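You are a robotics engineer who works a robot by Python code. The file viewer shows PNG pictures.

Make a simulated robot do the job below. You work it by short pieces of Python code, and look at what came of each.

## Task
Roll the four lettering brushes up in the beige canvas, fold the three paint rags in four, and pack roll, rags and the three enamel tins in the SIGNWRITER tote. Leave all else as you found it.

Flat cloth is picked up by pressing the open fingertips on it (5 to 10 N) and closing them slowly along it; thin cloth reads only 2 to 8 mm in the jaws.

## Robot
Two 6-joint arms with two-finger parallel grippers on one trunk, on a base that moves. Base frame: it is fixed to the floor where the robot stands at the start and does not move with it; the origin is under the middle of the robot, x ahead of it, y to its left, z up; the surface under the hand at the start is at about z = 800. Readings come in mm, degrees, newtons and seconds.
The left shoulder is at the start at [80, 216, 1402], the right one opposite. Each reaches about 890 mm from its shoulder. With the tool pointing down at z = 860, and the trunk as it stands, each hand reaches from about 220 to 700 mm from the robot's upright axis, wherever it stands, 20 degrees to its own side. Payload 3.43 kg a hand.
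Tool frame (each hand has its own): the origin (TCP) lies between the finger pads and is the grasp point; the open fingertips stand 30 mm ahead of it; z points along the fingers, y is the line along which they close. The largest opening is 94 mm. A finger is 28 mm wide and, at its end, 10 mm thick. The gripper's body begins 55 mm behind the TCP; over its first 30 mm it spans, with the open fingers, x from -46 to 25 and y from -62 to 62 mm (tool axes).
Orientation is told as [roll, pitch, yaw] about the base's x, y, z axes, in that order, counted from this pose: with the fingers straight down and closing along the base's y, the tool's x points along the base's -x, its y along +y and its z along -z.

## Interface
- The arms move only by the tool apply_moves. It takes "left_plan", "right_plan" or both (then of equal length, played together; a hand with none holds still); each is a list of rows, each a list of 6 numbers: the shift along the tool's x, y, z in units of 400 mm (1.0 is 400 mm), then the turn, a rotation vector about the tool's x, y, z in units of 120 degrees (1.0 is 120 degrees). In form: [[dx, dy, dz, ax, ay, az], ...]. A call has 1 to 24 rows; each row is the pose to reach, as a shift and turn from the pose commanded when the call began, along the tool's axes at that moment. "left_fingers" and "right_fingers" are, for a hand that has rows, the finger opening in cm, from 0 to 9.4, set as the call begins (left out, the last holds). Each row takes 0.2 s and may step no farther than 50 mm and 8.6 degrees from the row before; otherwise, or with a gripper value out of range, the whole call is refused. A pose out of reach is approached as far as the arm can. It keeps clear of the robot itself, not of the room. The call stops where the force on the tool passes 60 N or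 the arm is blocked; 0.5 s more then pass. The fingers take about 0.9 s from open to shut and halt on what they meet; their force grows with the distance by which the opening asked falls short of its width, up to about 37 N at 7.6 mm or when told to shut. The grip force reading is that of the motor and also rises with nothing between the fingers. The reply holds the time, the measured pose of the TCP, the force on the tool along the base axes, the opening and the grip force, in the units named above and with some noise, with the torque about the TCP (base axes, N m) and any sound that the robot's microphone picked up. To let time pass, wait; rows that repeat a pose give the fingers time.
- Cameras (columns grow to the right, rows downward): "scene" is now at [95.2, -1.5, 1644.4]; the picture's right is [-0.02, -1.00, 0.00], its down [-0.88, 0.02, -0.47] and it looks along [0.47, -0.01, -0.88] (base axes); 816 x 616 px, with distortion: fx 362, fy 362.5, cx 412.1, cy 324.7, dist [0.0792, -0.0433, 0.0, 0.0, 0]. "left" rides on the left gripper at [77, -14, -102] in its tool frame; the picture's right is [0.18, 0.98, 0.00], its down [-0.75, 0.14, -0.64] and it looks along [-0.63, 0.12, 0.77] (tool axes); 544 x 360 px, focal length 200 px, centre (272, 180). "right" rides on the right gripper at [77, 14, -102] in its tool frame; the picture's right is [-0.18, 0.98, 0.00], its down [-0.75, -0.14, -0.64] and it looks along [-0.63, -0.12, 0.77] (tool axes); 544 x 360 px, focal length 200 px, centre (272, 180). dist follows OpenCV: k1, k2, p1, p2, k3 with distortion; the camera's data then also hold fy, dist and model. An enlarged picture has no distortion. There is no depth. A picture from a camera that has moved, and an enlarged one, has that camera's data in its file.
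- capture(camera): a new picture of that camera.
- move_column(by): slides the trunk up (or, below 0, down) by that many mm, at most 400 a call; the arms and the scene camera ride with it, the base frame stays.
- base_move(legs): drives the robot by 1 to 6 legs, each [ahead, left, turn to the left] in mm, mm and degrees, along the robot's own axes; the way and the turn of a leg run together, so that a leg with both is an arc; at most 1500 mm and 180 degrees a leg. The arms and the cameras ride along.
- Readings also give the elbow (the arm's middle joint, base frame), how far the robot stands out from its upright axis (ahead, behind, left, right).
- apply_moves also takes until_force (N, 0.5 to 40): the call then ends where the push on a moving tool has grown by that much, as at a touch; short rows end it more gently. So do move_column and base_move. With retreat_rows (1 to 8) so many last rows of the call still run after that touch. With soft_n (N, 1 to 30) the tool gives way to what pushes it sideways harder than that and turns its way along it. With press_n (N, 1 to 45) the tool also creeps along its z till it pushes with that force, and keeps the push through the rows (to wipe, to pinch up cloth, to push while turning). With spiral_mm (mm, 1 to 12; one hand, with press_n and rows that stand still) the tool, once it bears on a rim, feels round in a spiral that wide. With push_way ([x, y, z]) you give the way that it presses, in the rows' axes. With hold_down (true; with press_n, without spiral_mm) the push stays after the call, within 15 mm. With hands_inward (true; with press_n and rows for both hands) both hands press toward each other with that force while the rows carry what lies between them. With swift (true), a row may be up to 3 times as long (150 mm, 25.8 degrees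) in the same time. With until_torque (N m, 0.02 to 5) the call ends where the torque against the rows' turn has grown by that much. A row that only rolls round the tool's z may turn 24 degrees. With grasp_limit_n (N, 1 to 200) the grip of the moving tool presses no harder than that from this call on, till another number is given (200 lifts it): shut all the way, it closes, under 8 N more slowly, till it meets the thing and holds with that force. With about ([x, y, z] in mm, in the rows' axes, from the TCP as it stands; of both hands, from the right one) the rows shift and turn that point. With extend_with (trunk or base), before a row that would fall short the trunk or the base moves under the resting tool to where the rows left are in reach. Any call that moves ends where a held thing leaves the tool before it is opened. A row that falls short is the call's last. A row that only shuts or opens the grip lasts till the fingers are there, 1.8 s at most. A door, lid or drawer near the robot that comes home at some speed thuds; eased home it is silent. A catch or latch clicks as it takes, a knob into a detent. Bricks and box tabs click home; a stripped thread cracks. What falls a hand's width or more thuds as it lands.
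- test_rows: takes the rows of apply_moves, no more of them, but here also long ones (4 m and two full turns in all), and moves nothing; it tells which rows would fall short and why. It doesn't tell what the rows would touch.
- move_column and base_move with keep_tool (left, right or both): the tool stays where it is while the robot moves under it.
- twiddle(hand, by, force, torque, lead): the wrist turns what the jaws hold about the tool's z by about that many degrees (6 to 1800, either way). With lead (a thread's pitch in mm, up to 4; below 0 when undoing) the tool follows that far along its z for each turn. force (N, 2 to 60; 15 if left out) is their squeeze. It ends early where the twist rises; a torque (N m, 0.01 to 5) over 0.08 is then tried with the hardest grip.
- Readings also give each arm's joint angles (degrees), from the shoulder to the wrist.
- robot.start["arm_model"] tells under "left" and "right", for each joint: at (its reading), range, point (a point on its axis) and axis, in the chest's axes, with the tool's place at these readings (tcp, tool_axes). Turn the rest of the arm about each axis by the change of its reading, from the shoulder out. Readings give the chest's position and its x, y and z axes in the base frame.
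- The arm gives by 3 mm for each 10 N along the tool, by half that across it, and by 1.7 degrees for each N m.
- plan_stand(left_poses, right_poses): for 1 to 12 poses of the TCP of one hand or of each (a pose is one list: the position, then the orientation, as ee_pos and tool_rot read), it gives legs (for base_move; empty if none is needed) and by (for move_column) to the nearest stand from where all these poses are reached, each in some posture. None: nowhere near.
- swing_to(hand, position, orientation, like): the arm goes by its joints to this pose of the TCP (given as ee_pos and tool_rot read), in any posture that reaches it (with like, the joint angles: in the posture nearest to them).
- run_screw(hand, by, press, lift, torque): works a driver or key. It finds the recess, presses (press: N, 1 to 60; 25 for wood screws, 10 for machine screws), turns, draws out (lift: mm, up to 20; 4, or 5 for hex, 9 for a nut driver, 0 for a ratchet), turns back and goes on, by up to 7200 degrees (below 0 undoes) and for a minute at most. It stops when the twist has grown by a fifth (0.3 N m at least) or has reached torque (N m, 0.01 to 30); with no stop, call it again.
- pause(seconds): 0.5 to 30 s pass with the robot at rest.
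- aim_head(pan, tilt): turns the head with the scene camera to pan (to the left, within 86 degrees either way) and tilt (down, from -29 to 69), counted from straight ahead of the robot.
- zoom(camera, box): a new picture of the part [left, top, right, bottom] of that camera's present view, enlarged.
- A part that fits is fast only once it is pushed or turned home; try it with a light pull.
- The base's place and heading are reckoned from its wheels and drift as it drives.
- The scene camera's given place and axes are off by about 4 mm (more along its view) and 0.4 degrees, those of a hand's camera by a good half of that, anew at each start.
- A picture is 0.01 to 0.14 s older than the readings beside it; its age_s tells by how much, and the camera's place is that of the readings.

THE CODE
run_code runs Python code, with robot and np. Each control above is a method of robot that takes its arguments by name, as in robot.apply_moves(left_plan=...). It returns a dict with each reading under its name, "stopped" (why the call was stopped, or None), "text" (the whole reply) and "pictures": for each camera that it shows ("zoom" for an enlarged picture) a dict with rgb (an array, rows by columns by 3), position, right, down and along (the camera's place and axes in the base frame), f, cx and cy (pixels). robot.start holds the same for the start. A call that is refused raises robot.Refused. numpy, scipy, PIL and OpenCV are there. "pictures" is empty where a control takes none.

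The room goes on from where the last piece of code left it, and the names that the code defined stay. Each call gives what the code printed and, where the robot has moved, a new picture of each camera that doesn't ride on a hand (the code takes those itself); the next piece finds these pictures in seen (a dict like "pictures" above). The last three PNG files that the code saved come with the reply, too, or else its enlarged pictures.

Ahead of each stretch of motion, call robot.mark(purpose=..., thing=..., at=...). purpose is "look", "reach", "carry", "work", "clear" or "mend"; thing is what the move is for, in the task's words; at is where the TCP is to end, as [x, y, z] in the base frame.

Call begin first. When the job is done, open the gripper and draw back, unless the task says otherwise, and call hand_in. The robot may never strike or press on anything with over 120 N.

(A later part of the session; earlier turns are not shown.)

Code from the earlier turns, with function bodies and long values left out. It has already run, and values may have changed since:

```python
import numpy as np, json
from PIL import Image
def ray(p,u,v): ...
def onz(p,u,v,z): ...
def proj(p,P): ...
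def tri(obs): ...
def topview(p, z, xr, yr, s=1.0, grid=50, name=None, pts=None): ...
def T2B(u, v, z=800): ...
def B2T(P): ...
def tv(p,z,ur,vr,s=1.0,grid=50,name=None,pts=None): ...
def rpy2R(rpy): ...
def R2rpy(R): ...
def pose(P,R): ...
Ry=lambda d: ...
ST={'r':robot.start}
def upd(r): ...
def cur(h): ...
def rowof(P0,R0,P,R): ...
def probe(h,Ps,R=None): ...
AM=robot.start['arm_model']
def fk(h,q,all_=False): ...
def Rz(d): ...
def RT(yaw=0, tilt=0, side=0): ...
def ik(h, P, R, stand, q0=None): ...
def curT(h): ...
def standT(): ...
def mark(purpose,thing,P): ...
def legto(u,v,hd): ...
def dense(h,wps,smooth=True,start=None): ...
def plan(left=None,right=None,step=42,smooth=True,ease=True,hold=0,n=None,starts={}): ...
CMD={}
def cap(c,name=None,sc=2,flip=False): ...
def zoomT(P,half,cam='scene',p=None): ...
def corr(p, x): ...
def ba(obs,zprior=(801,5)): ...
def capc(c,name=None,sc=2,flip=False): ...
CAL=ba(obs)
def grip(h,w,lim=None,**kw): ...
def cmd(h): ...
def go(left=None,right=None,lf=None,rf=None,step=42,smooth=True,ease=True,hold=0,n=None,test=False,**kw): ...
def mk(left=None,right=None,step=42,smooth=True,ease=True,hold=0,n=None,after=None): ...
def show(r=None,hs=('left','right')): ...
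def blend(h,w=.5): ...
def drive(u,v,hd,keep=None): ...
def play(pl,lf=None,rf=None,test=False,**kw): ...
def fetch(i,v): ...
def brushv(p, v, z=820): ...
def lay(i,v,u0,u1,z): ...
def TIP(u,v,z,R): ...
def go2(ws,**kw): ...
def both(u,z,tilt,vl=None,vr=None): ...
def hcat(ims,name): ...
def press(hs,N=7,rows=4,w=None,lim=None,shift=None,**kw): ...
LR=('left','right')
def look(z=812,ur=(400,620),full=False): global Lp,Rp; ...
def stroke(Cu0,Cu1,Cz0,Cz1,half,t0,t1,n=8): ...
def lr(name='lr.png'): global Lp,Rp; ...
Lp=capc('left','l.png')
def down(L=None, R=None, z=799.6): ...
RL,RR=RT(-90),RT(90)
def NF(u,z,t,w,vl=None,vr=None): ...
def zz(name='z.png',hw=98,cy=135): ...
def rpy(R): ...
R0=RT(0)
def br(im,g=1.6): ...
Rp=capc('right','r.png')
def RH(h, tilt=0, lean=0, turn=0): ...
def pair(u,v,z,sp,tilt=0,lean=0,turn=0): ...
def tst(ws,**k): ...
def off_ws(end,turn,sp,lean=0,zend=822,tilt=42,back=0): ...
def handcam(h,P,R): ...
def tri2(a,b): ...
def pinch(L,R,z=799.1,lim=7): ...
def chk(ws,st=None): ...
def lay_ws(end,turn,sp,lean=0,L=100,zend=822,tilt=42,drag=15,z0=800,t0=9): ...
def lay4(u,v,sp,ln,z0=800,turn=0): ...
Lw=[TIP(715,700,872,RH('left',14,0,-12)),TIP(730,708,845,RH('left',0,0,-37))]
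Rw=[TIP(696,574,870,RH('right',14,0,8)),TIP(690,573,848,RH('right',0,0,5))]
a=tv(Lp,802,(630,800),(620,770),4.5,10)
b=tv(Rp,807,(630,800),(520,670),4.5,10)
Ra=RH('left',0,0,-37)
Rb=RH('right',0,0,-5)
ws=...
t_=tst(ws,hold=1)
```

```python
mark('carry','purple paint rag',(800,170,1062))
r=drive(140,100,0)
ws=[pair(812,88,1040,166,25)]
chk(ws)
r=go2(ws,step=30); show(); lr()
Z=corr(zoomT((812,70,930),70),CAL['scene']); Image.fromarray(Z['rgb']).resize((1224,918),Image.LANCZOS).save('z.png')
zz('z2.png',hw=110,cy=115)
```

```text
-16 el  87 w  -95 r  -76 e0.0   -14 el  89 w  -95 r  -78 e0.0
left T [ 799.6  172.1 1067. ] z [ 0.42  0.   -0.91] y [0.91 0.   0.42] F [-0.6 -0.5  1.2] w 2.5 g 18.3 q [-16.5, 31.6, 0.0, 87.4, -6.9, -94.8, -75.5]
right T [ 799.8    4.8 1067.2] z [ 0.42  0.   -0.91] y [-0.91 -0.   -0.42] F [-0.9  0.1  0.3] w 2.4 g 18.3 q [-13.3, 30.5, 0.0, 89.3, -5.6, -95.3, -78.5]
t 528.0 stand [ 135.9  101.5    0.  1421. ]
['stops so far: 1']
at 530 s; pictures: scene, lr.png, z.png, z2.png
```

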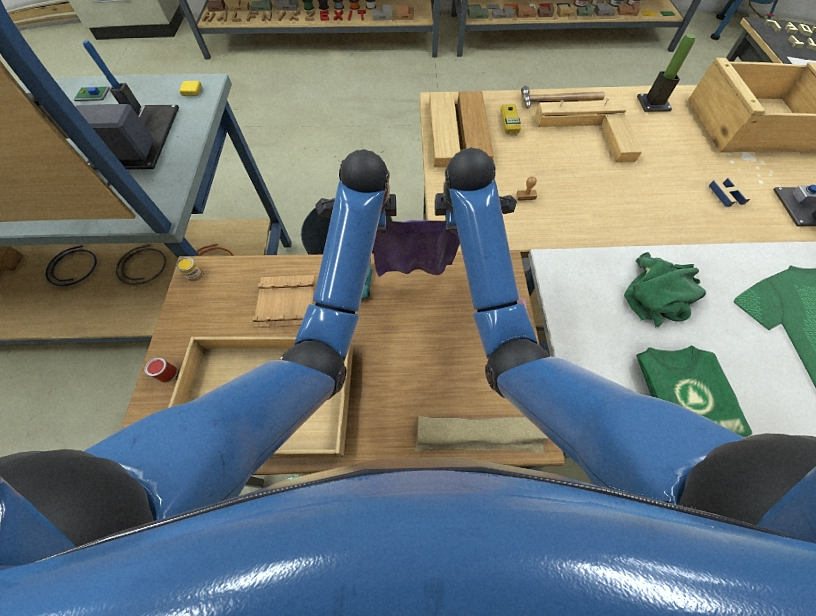

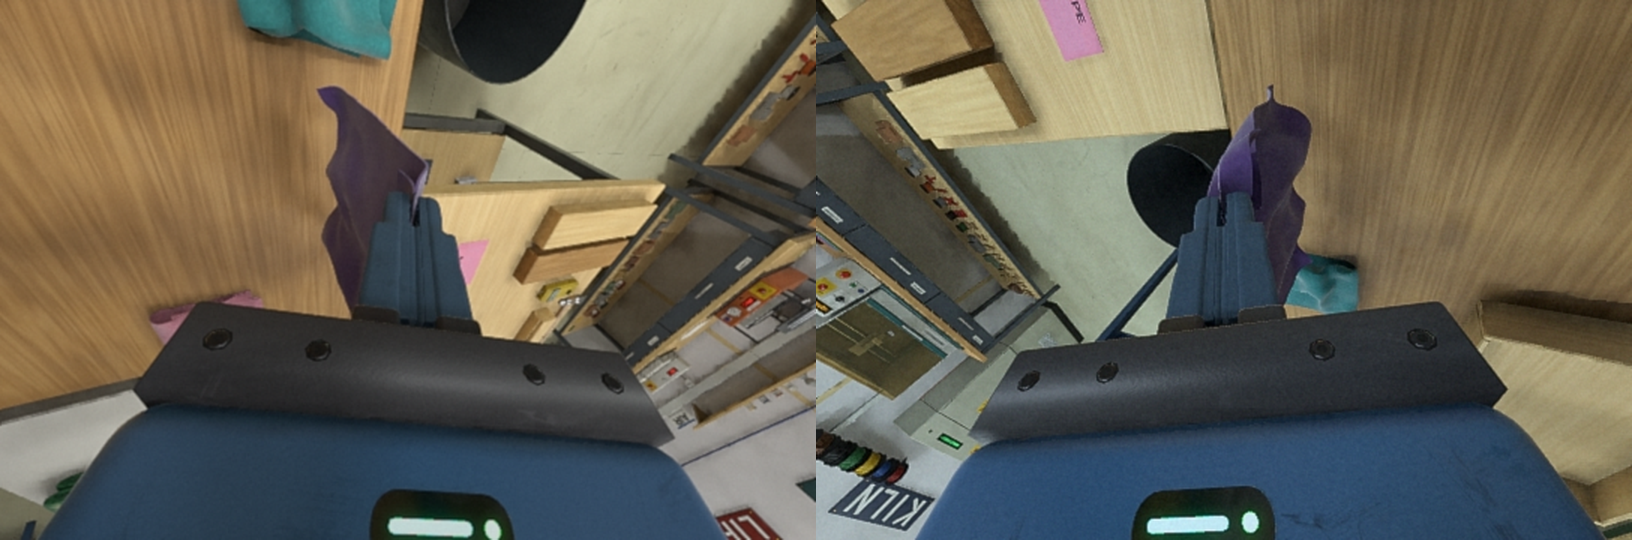

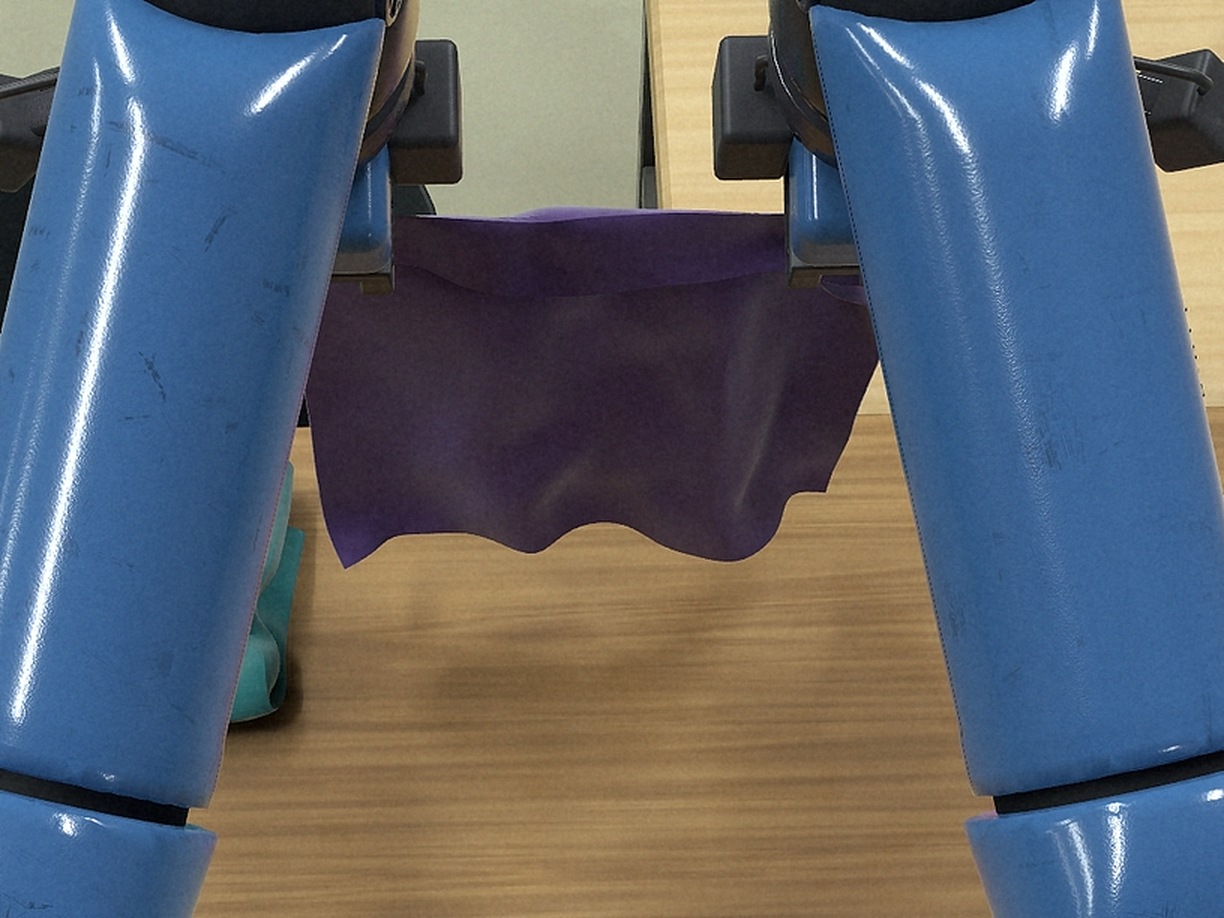

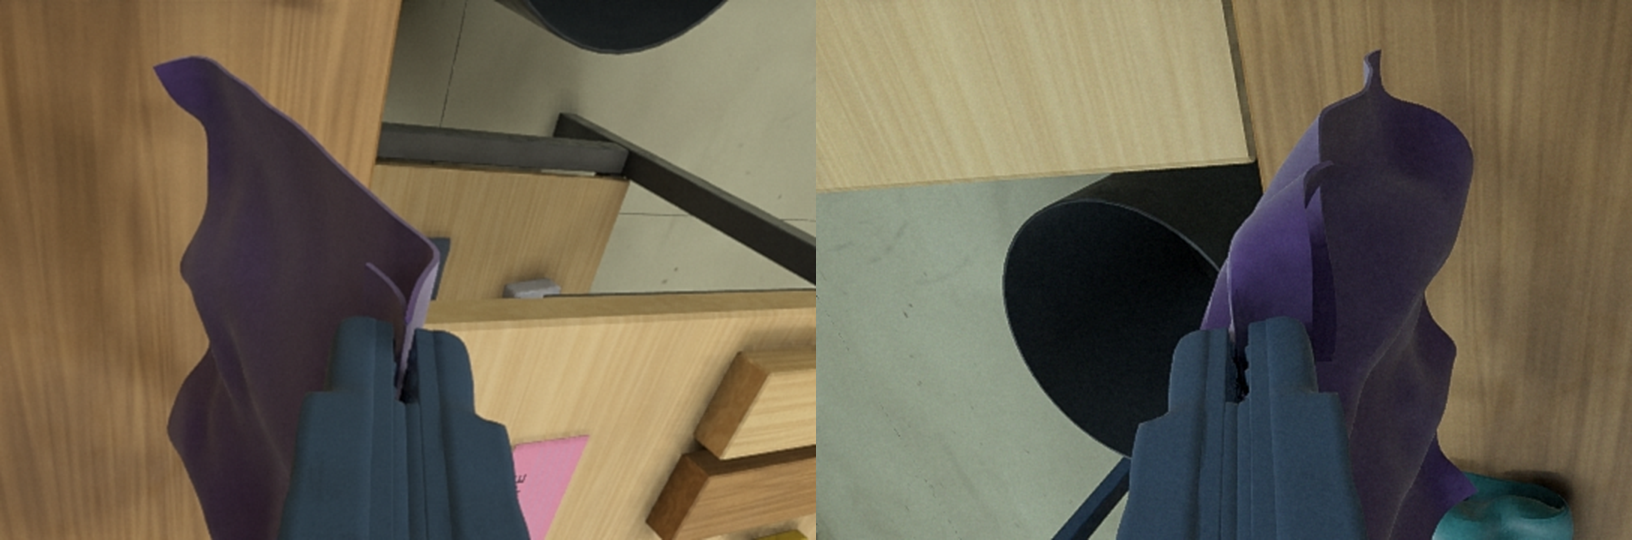

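```python
V0=82; SP=167
wl=[pair(796,V0,1006,SP,24),pair(758,V0,981,SP,22),pair(705,V0,924,SP,16),pair(645,V0,857,SP,8),pair(606,V0,826,SP,1),pair(603,V0,816,SP,0)]
chk(wl)
mark('work','purple paint rag',(605,V0+SP/2,831))
r=go2(wl,step=28); zz('z.png',hw=90,cy=125)
r=go2([pair(605,V0,806,SP),pair(605.5,V0,799.8,SP)],step=6,ease=False,smooth=False); show(); zz('z2.png',hw=90,cy=125)
Z=corr(zoomT((690,60,810),75),CAL['scene']); tv(Z,802,(530,860),(-110,230),2.5,25,'top.png')
```

```text
-17 el  87 w  -92 r  -74 e0.0   -13 el  89 w  -93 r  -78 e0.0
 -18 el  92 w  -93 r  -73 e0.0   -14 el  94 w  -94 r  -77 e0.0
 -20 el  92 w  -93 r  -71 e0.0   -15 el  95 w  -94 r  -76 e0.0
 -21 el  89 w  -92 r  -69 e0.0   -16 el  91 w  -93 r  -74 e0.0
 -21 el  86 w  -94 r  -69 e0.0   -16 el  88 w  -95 r  -74 e0.0
 -21 el  84 w  -93 r  -69 e0.0   -16 el  86 w  -94 r  -74 e0.0
left T [605.2 165.1 831.7] z [-0. -0. -1.] y [ 1. -0.  0.] F [-0.3  0.1  4. ] w 2.5 g 18.3 q [-21.5, 10.3, 0.0, 80.1, 0.1, -90.4, -68.6]
right T [605.5  -1.2 832.9] z [-0. -0. -1.] y [-1.  0.  0.] F [-0.7 -1.3  6.6] w 2.4 g 18.7 q [-16.0, 8.1, 0.0, 83.2, -0.1, -91.3, -73.9]
t 534.0 stand [ 135.9  101.5    0.  1421.3]
['stops so far: 1']
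at 534 s; pictures: scene, z.png, z2.png, top.png
```

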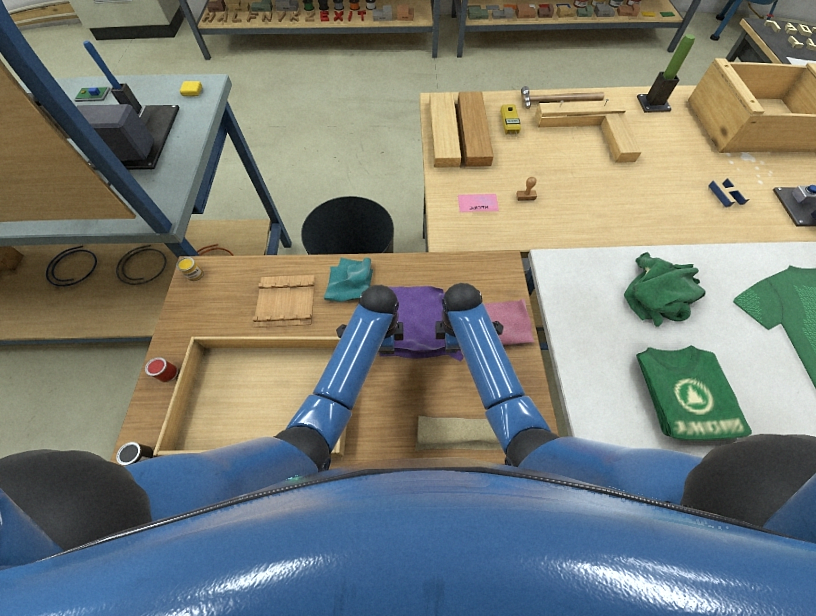

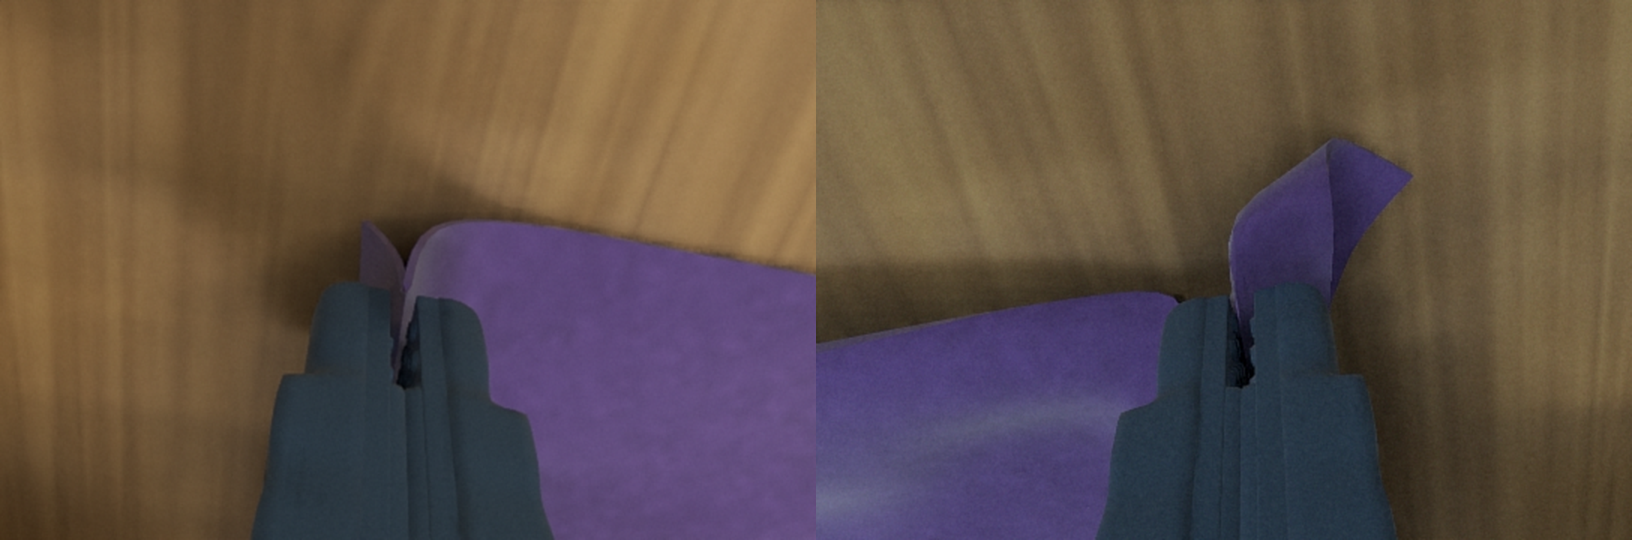

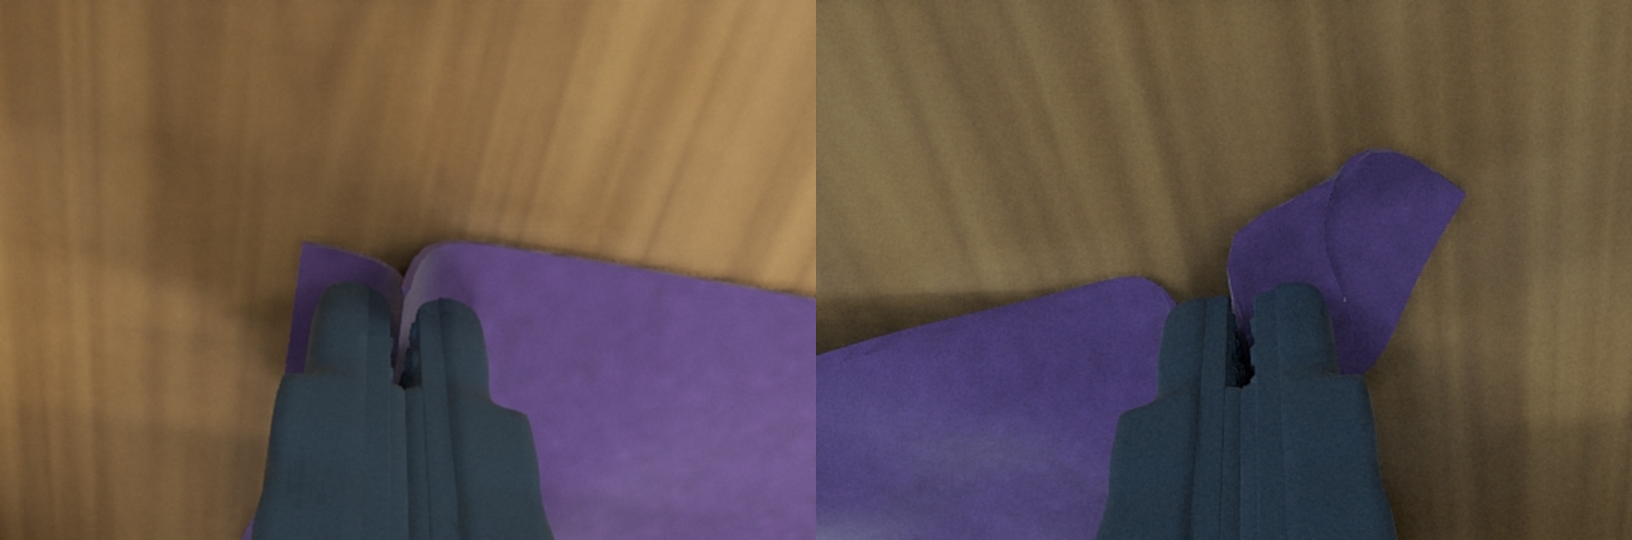

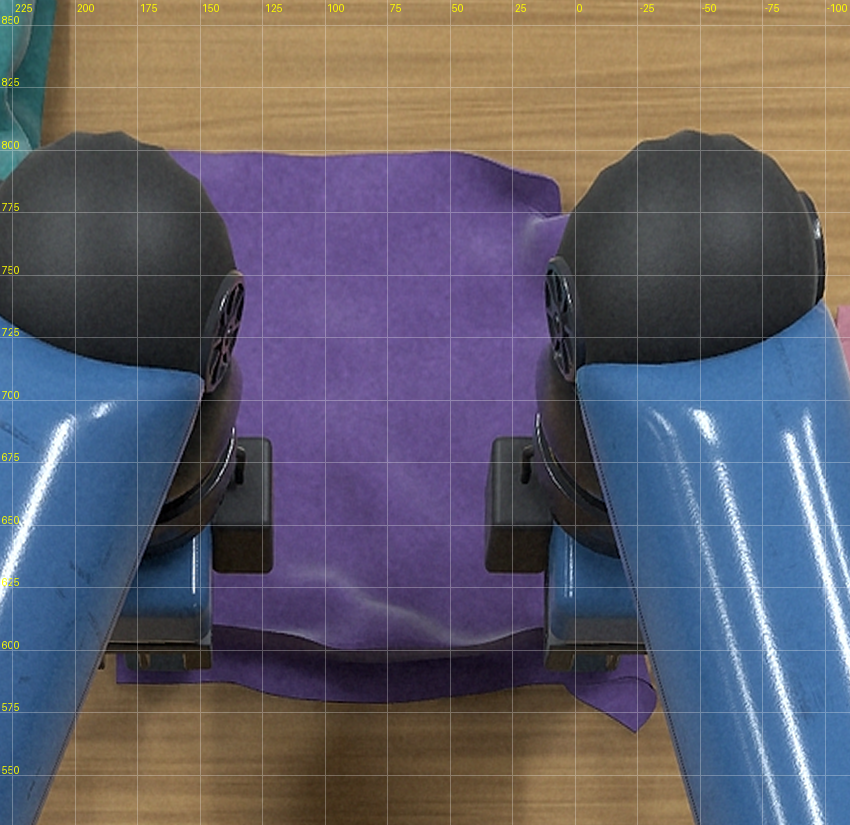

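```python
mark('work','purple paint rag',(584,V0+SP/2,831))
Lc=[TIP(584,V0+SP/2,800.6,RL)]; Rc=[TIP(584,V0-SP/2,801.8,RR)]
r=go(Lc,Rc,lf=42,rf=40,n=3,ease=False,grasp_limit_n=200)
mark('clear','purple paint rag',(580,190,880))
r=go([TIP(583,V0+SP/2,825,RL),TIP(590,172,852,RH('left',10))],[TIP(583,V0-SP/2,825,RR),TIP(590,-30,852,RH('right',10))],step=24); show(); lr()
Z=corr(zoomT((680,60,810),75),CAL['scene']); tv(Z,802,(520,850),(-110,230),2.5,25,'top.png')
a=tv(Lp,802,(530,820),(80,210),3,10); b=tv(Rp,802,(530,820),(-90,60),3,10)
hcat([a,b],'top2.png')
```

```text
left T [584.5 171.9 880.9] z [ 0.18 -0.   -0.98] y [ 0.98 -0.    0.18] F [-2.1  0.4  1.6] w 41.5 g 0.0 q [-23.9, 1.0, 0.0, 99.8, -4.1, -91.4, -66.7]
right T [584.9 -30.5 881.5] z [ 0.17  0.01 -0.99] y [-0.99  0.   -0.17] F [-0.8  0.7 -0.7] w 40.4 g 0.0 q [-13.7, -2.0, 0.0, 103.3, -2.0, -91.7, -76.5]
t 536.3 stand [ 135.9  101.5    0.  1421. ]
['stops so far: 1']
at 536 s; pictures: scene, lr.png, top.png, top2.png
```

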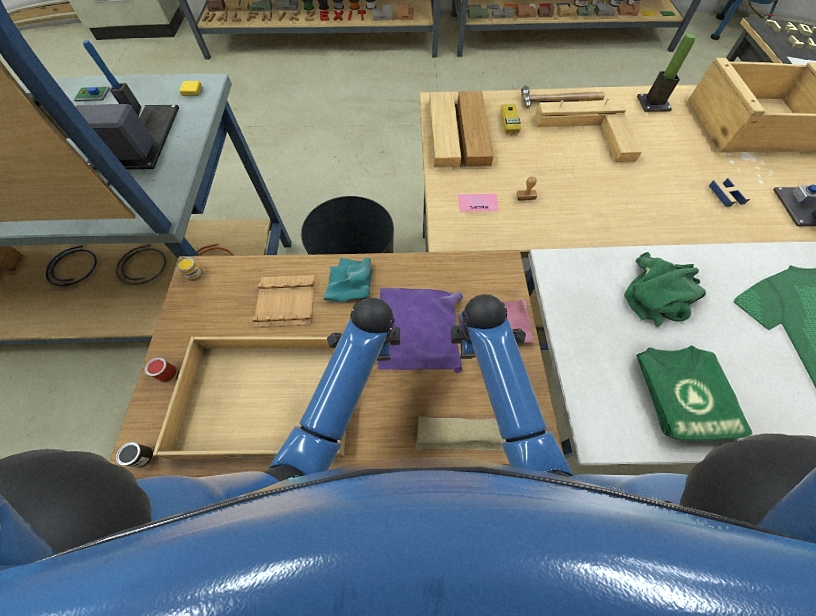

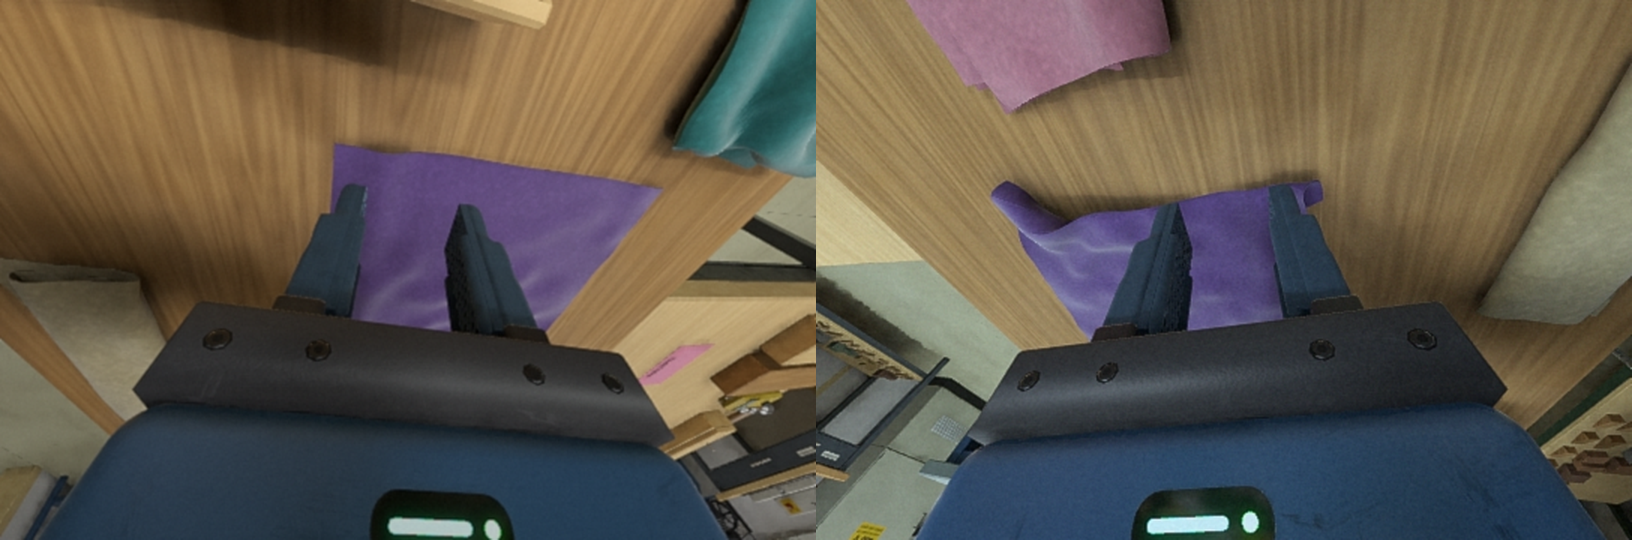

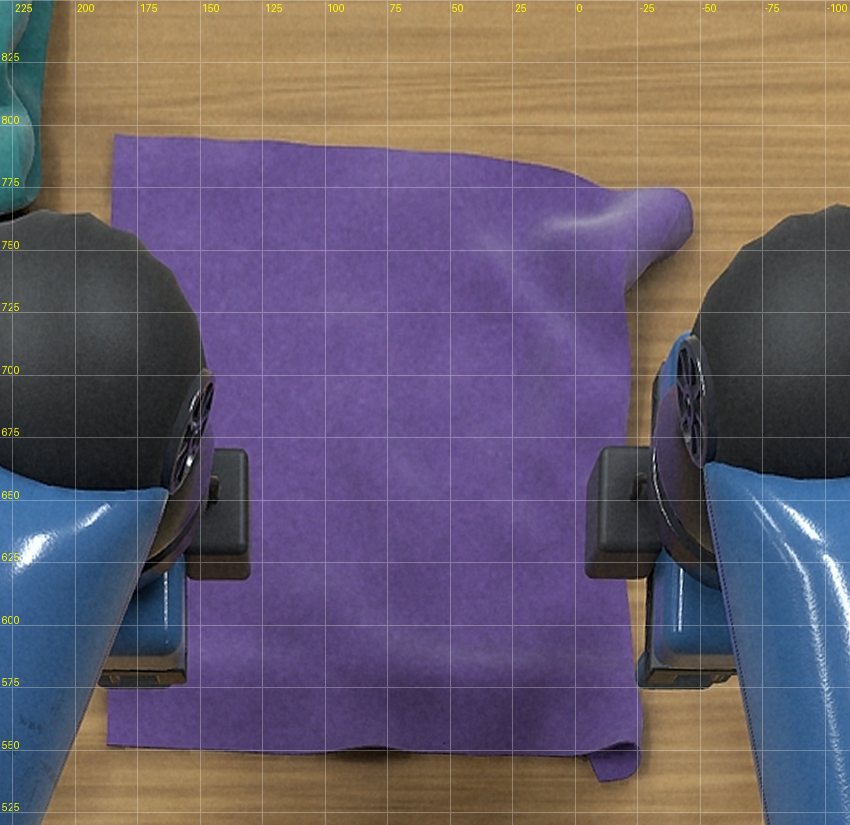

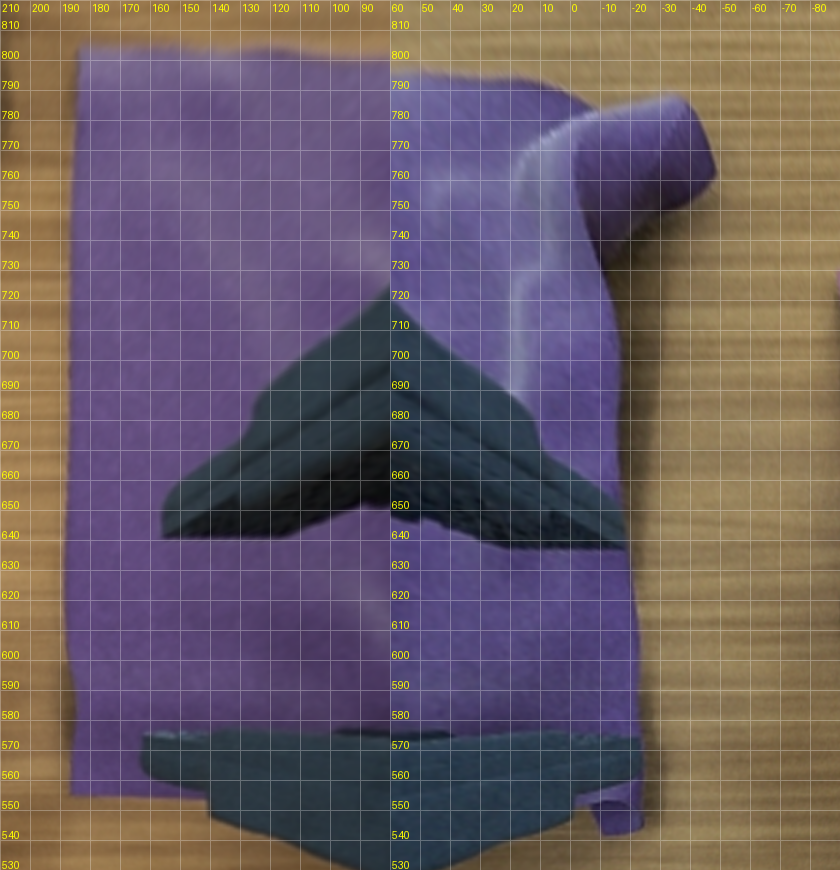

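```python
show()
p=capc('scene','s0.png')
```

```text
left T [584.5 171.9 880.9] z [ 0.18 -0.   -0.98] y [ 0.98 -0.    0.18] F [-2.1  0.4  1.6] w 41.5 g 0.0 q [-23.9, 1.0, 0.0, 99.8, -4.1, -91.4, -66.7]
right T [584.9 -30.5 881.5] z [ 0.17  0.01 -0.99] y [-0.99  0.   -0.17] F [-0.8  0.7 -0.7] w 40.4 g 0.0 q [-13.7, -2.0, 0.0, 103.3, -2.0, -91.7, -76.5]
t 536.3 stand [ 135.9  101.5    0.  1421. ]
['stops so far: 1']
at 536 s; pictures: s0.png
```

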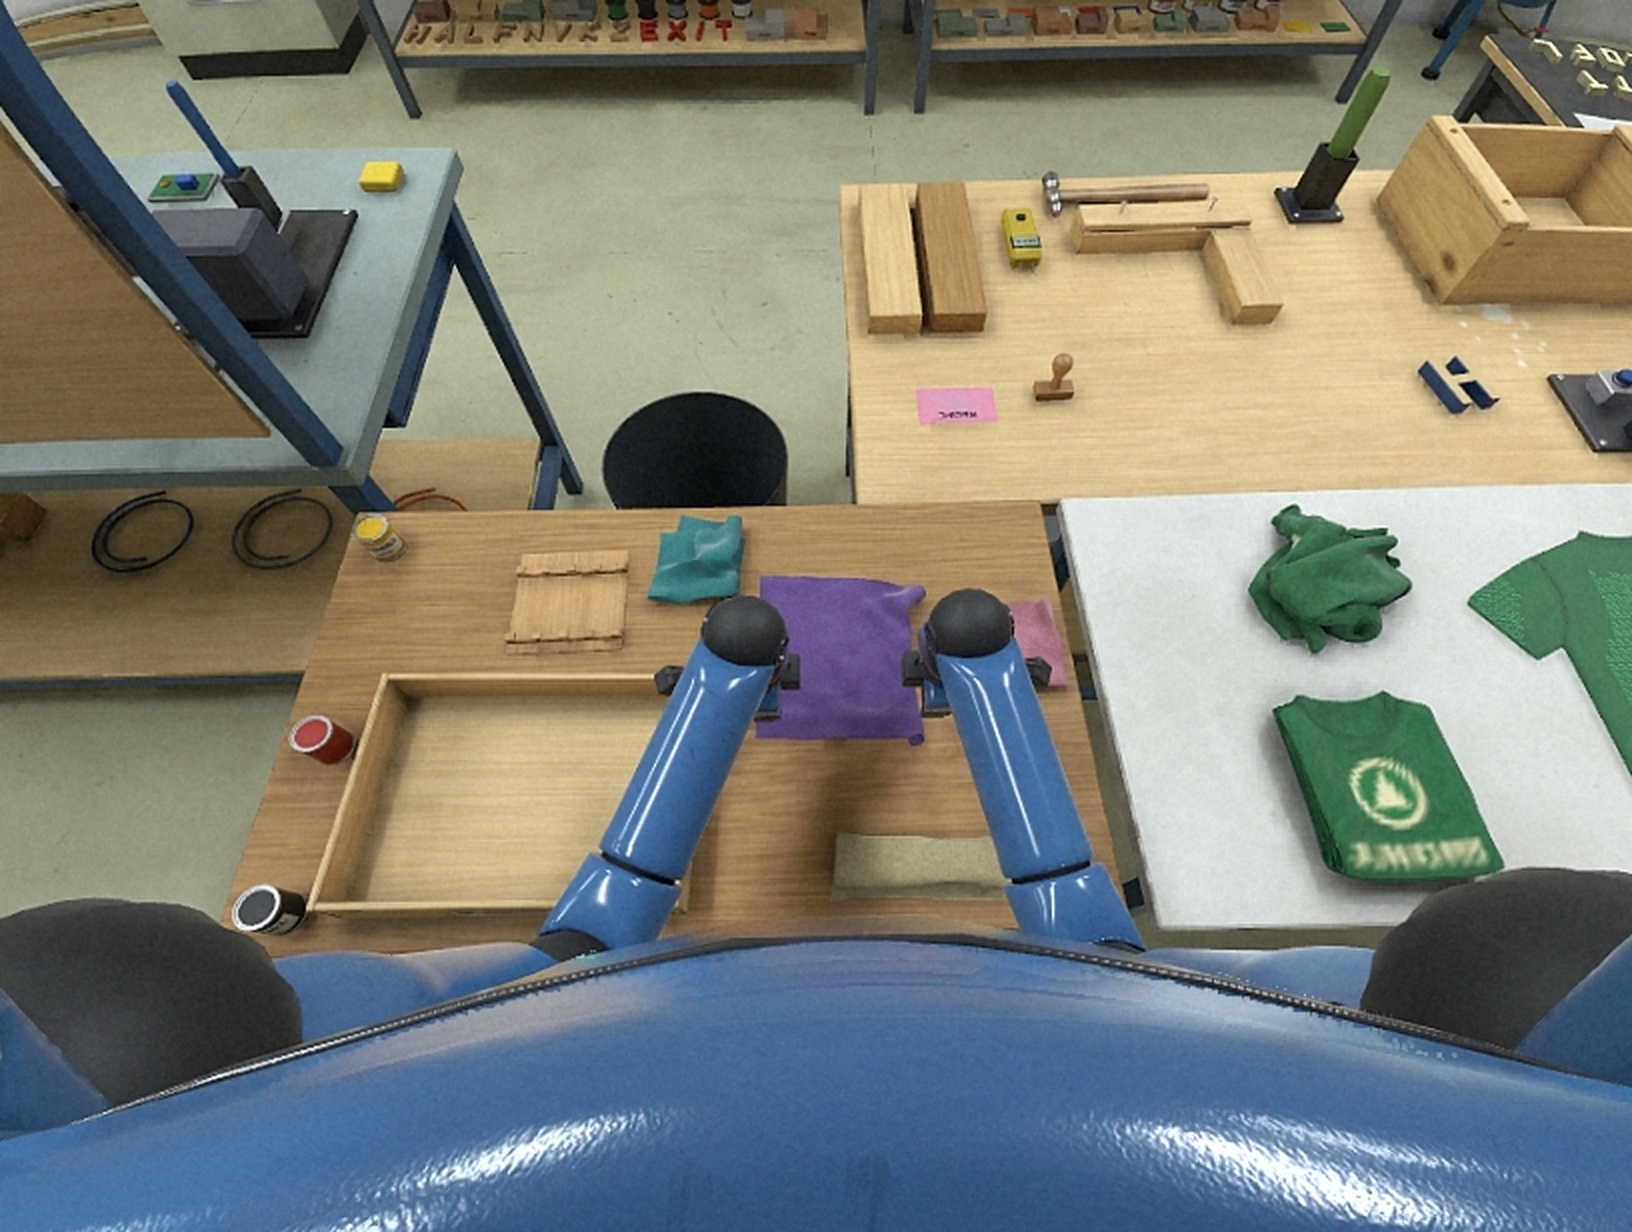

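```python
z=corr(zoomT((680,60,800),60),CAL['scene'])
tv(z,801,(500,860),(-130,240),3,50,'a.png')
lr('b.png')
```

```text
at 536 s; pictures: a.png, b.png
```

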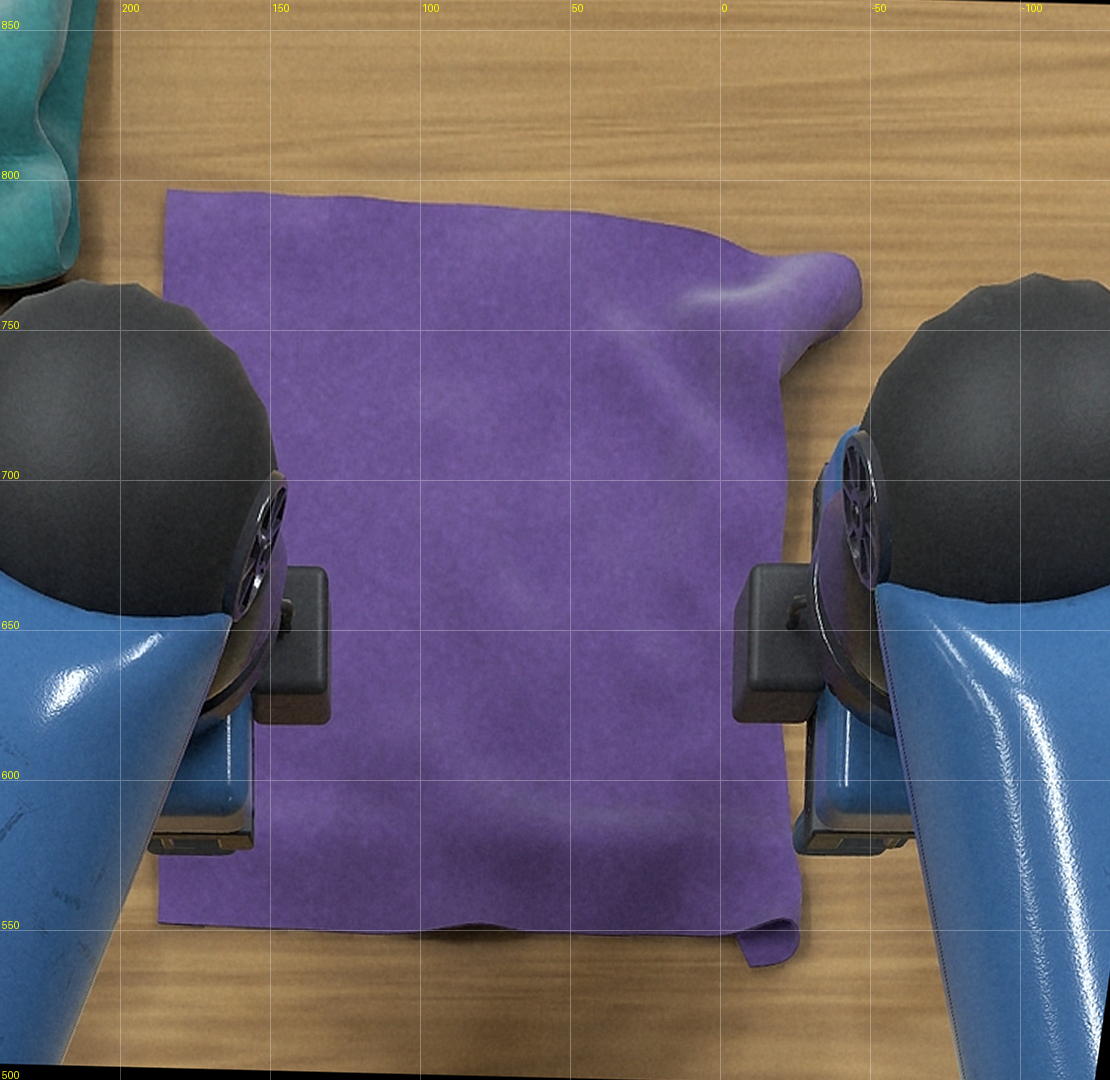

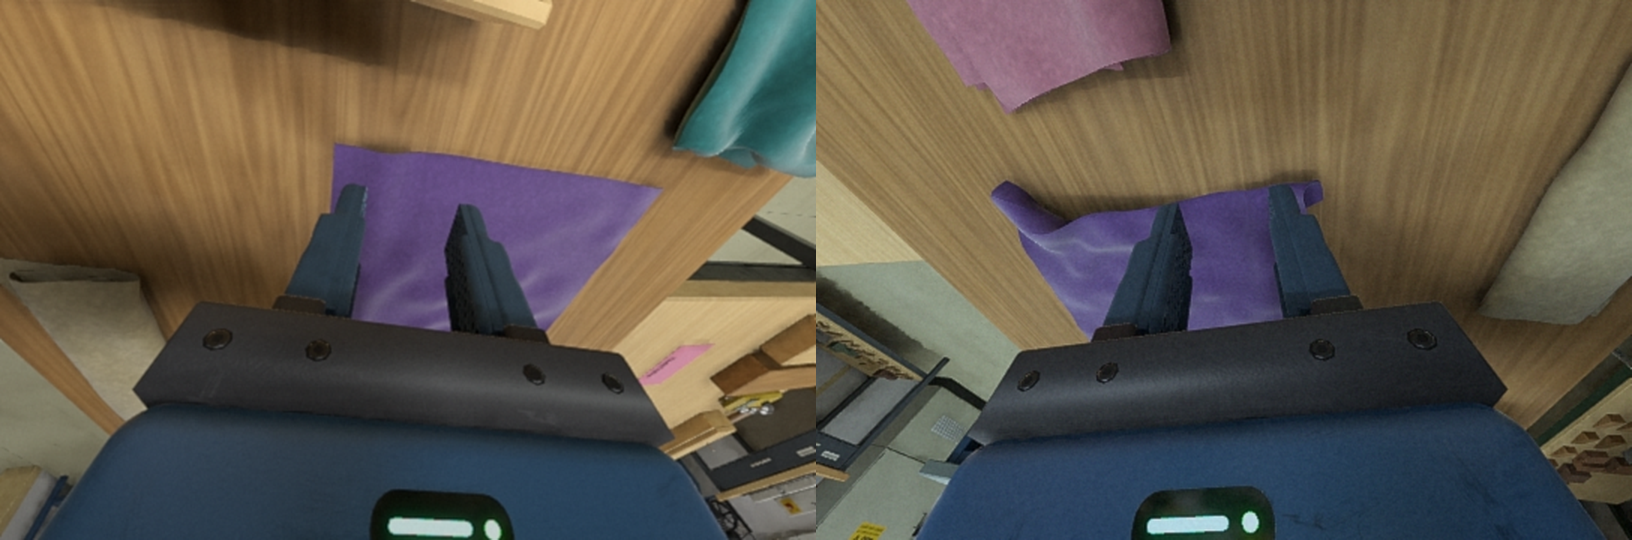

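```python
print(ST['r']['text'])
for st in [(136,101.5,0,1421),(136,101.5,0,1350),(190,158,0,1421),(190,158,0,1380)]:
    print(st)
    ws=[pair(674,62,800,212,0,0,90),pair(674,62,925,212,0,0,90)]
    chk(ws,st)
    ws=[(TIP(568,62,z,R0),TIP(780,62,z,R0)) for z in (800,925)]
    chk(ws,st)
```

```text
time: 536.3
left_ee_pos: [608.9, -20.3, 880.9]
left_tool_rot: [10.3, 0.0, -108.4]
left_force: [-1.9, 1.1, 1.6]
left_ft_torque: [-0.13, -0.22, 0.0]
left_width: 41.5
left_grasp_force: 0.0
left_joint angles: [-23.9, 1.0, 0.0, 99.8, -4.1, -91.4, -66.7]
left_elbow: [337.0, 205.0, 1059.0]
right_ee_pos: [545.7, -212.6, 881.5]
right_tool_rot: [-9.8, -0.3, 71.7]
right_force: [-0.5, 0.9, -0.7]
right_ft_torque: [0.02, -0.04, -0.14]
right_width: 40.4
right_grasp_force: 0.0
right_joint angles: [-13.7, -2.0, 0.0, 103.3, -2.0, -91.7, -76.5]
right_elbow: [194.0, -177.0, 1058.0]
left joints allow a turn about the tool's z of: [100.0, -230.0]
right joints allow a turn about the tool's z of: [240.0, -90.0]
trunk travel left (down, up): [-753.0, 87.0]
robot x, y, heading: [160.9, 53.7, -18.3]
stands out: [490.0, 390.0, 350.0, 330.0]
chest position: [161.9, 54.5, 1421.0]
chest axes: [[0.9496, -0.3134, -0.0002], [0.3134, 0.9496, 0.0], [0.0002, -0.0001, 1.0]]
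head pan, tilt: [-1.3, 62.0]
stops so far: 1
(136, 101.5, 0, 1421)
 -36 el  76 w  -89 r   36 e0.0   -17 el  12 w  -60 r -163 e17.7
 -36 el  97 w -111 r   36 e0.0   -17 el  51 w  -93 r -163 e0.0
 -36 el  76 w  -89 r   36 e0.0   -17 el  12 w  -60 r   17 e17.8
 -36 el  97 w -111 r   36 e0.0   -17 el  51 w  -93 r   17 e0.0
(136, 101.5, 0, 1350)
 -36 el  89 w -102 r   36 e0.0   -17 el  36 w  -81 r -163 e0.0
 -36 el 106 w -115 r   36 e30.4   -17 el  62 w -105 r -163 e0.0
 -36 el  89 w -102 r   36 e0.0   -17 el  36 w  -81 r   17 e0.0
 -36 el 106 w -115 r   36 e30.4   -17 el  62 w -105 r   17 e0.0
(190, 158, 0, 1421)
 -46 el  77 w  -89 r   46 e0.0   -13 el  48 w  -79 r -167 e0.0
 -46 el  98 w -111 r   46 e0.0   -13 el  75 w -104 r -167 e0.0
 -46 el  77 w  -89 r   46 e0.0   -13 el  48 w  -79 r   13 e0.0
 -46 el  98 w -111 r   46 e0.0   -13 el  75 w -104 r   13 e0.0
(190, 158, 0, 1380)
 -46 el  85 w  -97 r   46 e0.0   -13 el  59 w  -88 r -167 e0.0
 -46 el 103 w -115 r   46 e12.7   -13 el  80 w -110 r -167 e0.0
 -46 el  85 w  -97 r   46 e0.0   -13 el  59 w  -88 r   13 e0.0
 -46 el 103 w -115 r   46 e12.7   -13 el  80 w -110 r   13 e0.0
at 536 s; pictures: none, as the robot has not moved
```

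```python
for h in LR:
    m=AM[h]; print(h,m['range']); P,R,pts=fk(h,np.array(ST['r'][h+'_joint angles']),True); print(np.round(pts),P.round())
def segd(a,b,c,d):
    t=np.linspace(0,1,25)[:,None]; A=a+(b-a)*t; B=c+(d-c)*t
    return np.linalg.norm(A[:,None]-B[None],axis=2).min()
def chk2(ws,st=None):
    st=st or standT()
    for w in ws:
        S={};txt=''
        for h,p in zip(LR,w):
            q,e=ik(h,*p,st); P,R,pts=fk(h,q,True); S[h]=(pts[3],pts[5],P,R)
            txt+=f"{q[0]:4.0f} el{q[3]:4.0f} w{q[5]:5.0f} r{q[6]:5.0f} e{e:4.0f} | "
        l,r=S['left'],S['right']
        print(txt,'foreL-handR %.0f foreR-handL %.0f fore-fore %.0f'%(segd(l[0],l[1],r[1],r[2]),segd(r[0],r[1],l[1],l[2]),segd(l[0],l[1],r[0],r[1])))
print('proven'); st=(136,101.5,0,1421)
chk2(lay_ws((647,50),48,218),st)
for st in [(190,158,0,1421),(190,158,0,1370),(190,130,0,1380)]:
    print(st)
    for ln in (0,):
        ws=[pair(673,62,z,204,0,ln,-90) for z in (800,860,925)]
        chk2(ws,st)
    chk2(lay_ws((675,100),-48,204),st)
```

```text
left [[-107.0, 107.0], [-66.0, 124.0], [0.0, 0.0], [2.0, 147.0], [-164.0, 164.0], [-115.0, 115.0], [-172.0, 172.0]]
[[  80.  216.  102.]
 [  80.  216.    0.]
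 [  81.  215. -109.]
 [ 119.  198. -361.]
 [ 217.  155. -379.]
 [ 411.   69. -338.]
 [ 423.   69. -407.]] [ 448.   69. -540.]
right [[-107.0, 107.0], [-66.0, 124.0], [0.0, 0.0], [2.0, 147.0], [-164.0, 164.0], [-115.0, 115.0], [-172.0, 172.0]]
[[  80. -216.  102.]
 [  80. -216.    0.]
 [  76. -217. -108.]
 [ 103. -210. -363.]
 [ 207. -185. -380.]
 [ 413. -134. -337.]
 [ 425. -134. -406.]] [ 448. -133. -539.]
proven
 -17 el  97 w -107 r  -28 e   0 |  -16 el  47 w  -84 r -123 e   0 |  foreL-handR 212 foreR-handL 179 fore-fore 179
 -23 el  97 w -100 r  -23 e   0 |  -13 el  58 w  -79 r -126 e   0 |  foreL-handR 217 foreR-handL 177 fore-fore 177
 -32 el  95 w  -96 r  -14 e   0 |   -9 el  70 w  -74 r -131 e   0 |  foreL-handR 216 foreR-handL 168 fore-fore 168
 -42 el  88 w  -93 r   -2 e   0 |   -3 el  74 w  -66 r -141 e   0 |  foreL-handR 221 foreR-handL 158 fore-fore 158
 -49 el  80 w  -92 r    7 e   0 |    1 el  74 w  -61 r -150 e   0 |  foreL-handR 211 foreR-handL 140 fore-fore 140
 -52 el  76 w  -92 r   11 e   0 |    4 el  74 w  -60 r -154 e   0 |  foreL-handR 227 foreR-handL 148 fore-fore 148
(190, 158, 0, 1421)
 -32 el  12 w  -60 r -148 e  20 |  -22 el  98 w  -93 r   22 e   0 |  foreL-handR 138 foreR-handL 184 fore-fore 138
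 -32 el  29 w  -76 r -148 e   0 |  -22 el 108 w -103 r   22 e   0 |  foreL-handR 123 foreR-handL 205 fore-fore 123
 -32 el  50 w  -93 r -148 e   0 |  -22 el 118 w -115 r   22 e   1 |  foreL-handR 107 foreR-handL 205 fore-fore 107
 -27 el  40 w  -79 r -112 e   0 |   -3 el 105 w -107 r  -42 e   0 |  foreL-handR 188 foreR-handL 201 fore-fore 188
 -25 el  55 w  -76 r -114 e   0 |   -9 el 106 w  -99 r  -36 e   0 |  foreL-handR 188 foreR-handL 203 fore-fore 188
 -22 el  70 w  -71 r -118 e   0 |  -19 el 107 w  -92 r  -27 e   0 |  foreL-handR 184 foreR-handL 205 fore-fore 184
 -18 el  76 w  -61 r -125 e   0 |  -30 el 102 w  -87 r  -12 e   0 |  foreL-handR 178 foreR-handL 204 fore-fore 178
 -15 el  78 w  -53 r -133 e   0 |  -39 el  95 w  -86 r   -1 e   0 |  foreL-handR 175 foreR-handL 206 fore-fore 175
 -13 el  79 w  -52 r -136 e   0 |  -43 el  93 w  -87 r    3 e   0 |  foreL-handR 168 foreR-handL 204 fore-fore 168
(190, 158, 0, 1370)
 -32 el  22 w  -72 r -148 e   0 |  -22 el 107 w -102 r   22 e   0 |  foreL-handR 125 foreR-handL 202 fore-fore 125
 -32 el  46 w  -90 r -148 e   0 |  -22 el 116 w -113 r   22 e   0 |  foreL-handR 104 foreR-handL 200 fore-fore 104
 -32 el  59 w -102 r -148 e   0 |  -22 el 125 w -115 r   22 e  32 |  foreL-handR 121 foreR-handL 222 fore-fore 121
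 -27 el  51 w  -89 r -111 e   0 |   -3 el 111 w -115 r  -43 e   3 |  foreL-handR 189 foreR-handL 204 fore-fore 189
 -25 el  65 w  -85 r -113 e   0 |   -9 el 113 w -107 r  -39 e   0 |  foreL-handR 189 foreR-handL 205 fore-fore 189
 -22 el  79 w  -80 r -116 e   0 |  -19 el 114 w -100 r  -30 e   0 |  foreL-handR 182 foreR-handL 203 fore-fore 182
 -18 el  86 w  -69 r -122 e   0 |  -30 el 110 w  -94 r  -17 e   0 |  foreL-handR 180 foreR-handL 207 fore-fore 180
 -15 el  88 w  -62 r -128 e   0 |  -39 el 105 w  -93 r   -7 e   0 |  foreL-handR 169 foreR-handL 201 fore-fore 169
 -13 el  89 w  -60 r -131 e   0 |  -43 el 103 w  -94 r   -3 e   0 |  foreL-handR 167 foreR-handL 205 fore-fore 167
(190, 130, 0, 1380)
 -29 el  32 w  -76 r -151 e   0 |  -26 el 103 w -100 r   26 e   0 |  foreL-handR 117 foreR-handL 202 fore-fore 117
 -29 el  51 w  -91 r -151 e   0 |  -26 el 113 w -111 r   26 e   0 |  foreL-handR 105 foreR-handL 207 fore-fore 105
 -29 el  63 w -103 r -151 e   0 |  -26 el 122 w -115 r   26 e  25 |  foreL-handR 116 foreR-handL 221 fore-fore 117
 -24 el  55 w  -90 r -113 e   0 |   -7 el 110 w -114 r  -39 e   0 |  foreL-handR 192 foreR-handL 210 fore-fore 192
 -22 el  67 w  -86 r -115 e   0 |  -13 el 111 w -107 r  -34 e   0 |  foreL-handR 188 foreR-handL 207 fore-fore 188
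 -19 el  80 w  -79 r -119 e   0 |  -23 el 111 w -100 r  -26 e   0 |  foreL-handR 179 foreR-handL 205 fore-fore 179
 -15 el  86 w  -69 r -126 e   0 |  -34 el 106 w  -95 r  -13 e   0 |  foreL-handR 172 foreR-handL 206 fore-fore 172
 -11 el  87 w  -62 r -133 e   0 |  -43 el 101 w  -94 r   -3 e   0 |  foreL-handR 161 foreR-handL 205 fore-fore 161
  -9 el  88 w  -61 r -136 e   0 |  -46 el  98 w  -95 r    1 e   0 |  foreL-handR 161 foreR-handL 205 fore-fore 161
at 536 s; pictures: none, as the robot has not moved
```

```python
ws=[(TIP(655,105,872,RT(-135,6)),TIP(545,-22,872,RT(45,5))), pair(620,6,885,208,0,0,-90)]
chk2(ws)
print(tst(ws,hold=2))
st=(190,158,0,1348)
chk2([pair(674,62,z,208,0,0,-90) for z in (812,799)],st)
```

```text
-27 el  82 w  -95 r -108 e   0 |  -17 el 110 w -101 r  -29 e   0 |  foreL-handR 161 foreR-handL 166 fore-fore 161
 -31 el  38 w  -83 r -149 e   0 |  -22 el 112 w -108 r   22 e   0 |  foreL-handR 119 foreR-handL 212 fore-fore 119
every row is in reach
 -32 el  37 w  -83 r -148 e   0 |  -22 el 112 w -108 r   22 e   0 |  foreL-handR 111 foreR-handL 205 fore-fore 111
 -32 el  32 w  -79 r -148 e   0 |  -22 el 110 w -106 r   22 e   0 |  foreL-handR 119 foreR-handL 206 fore-fore 119
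at 536 s; pictures: scene
```

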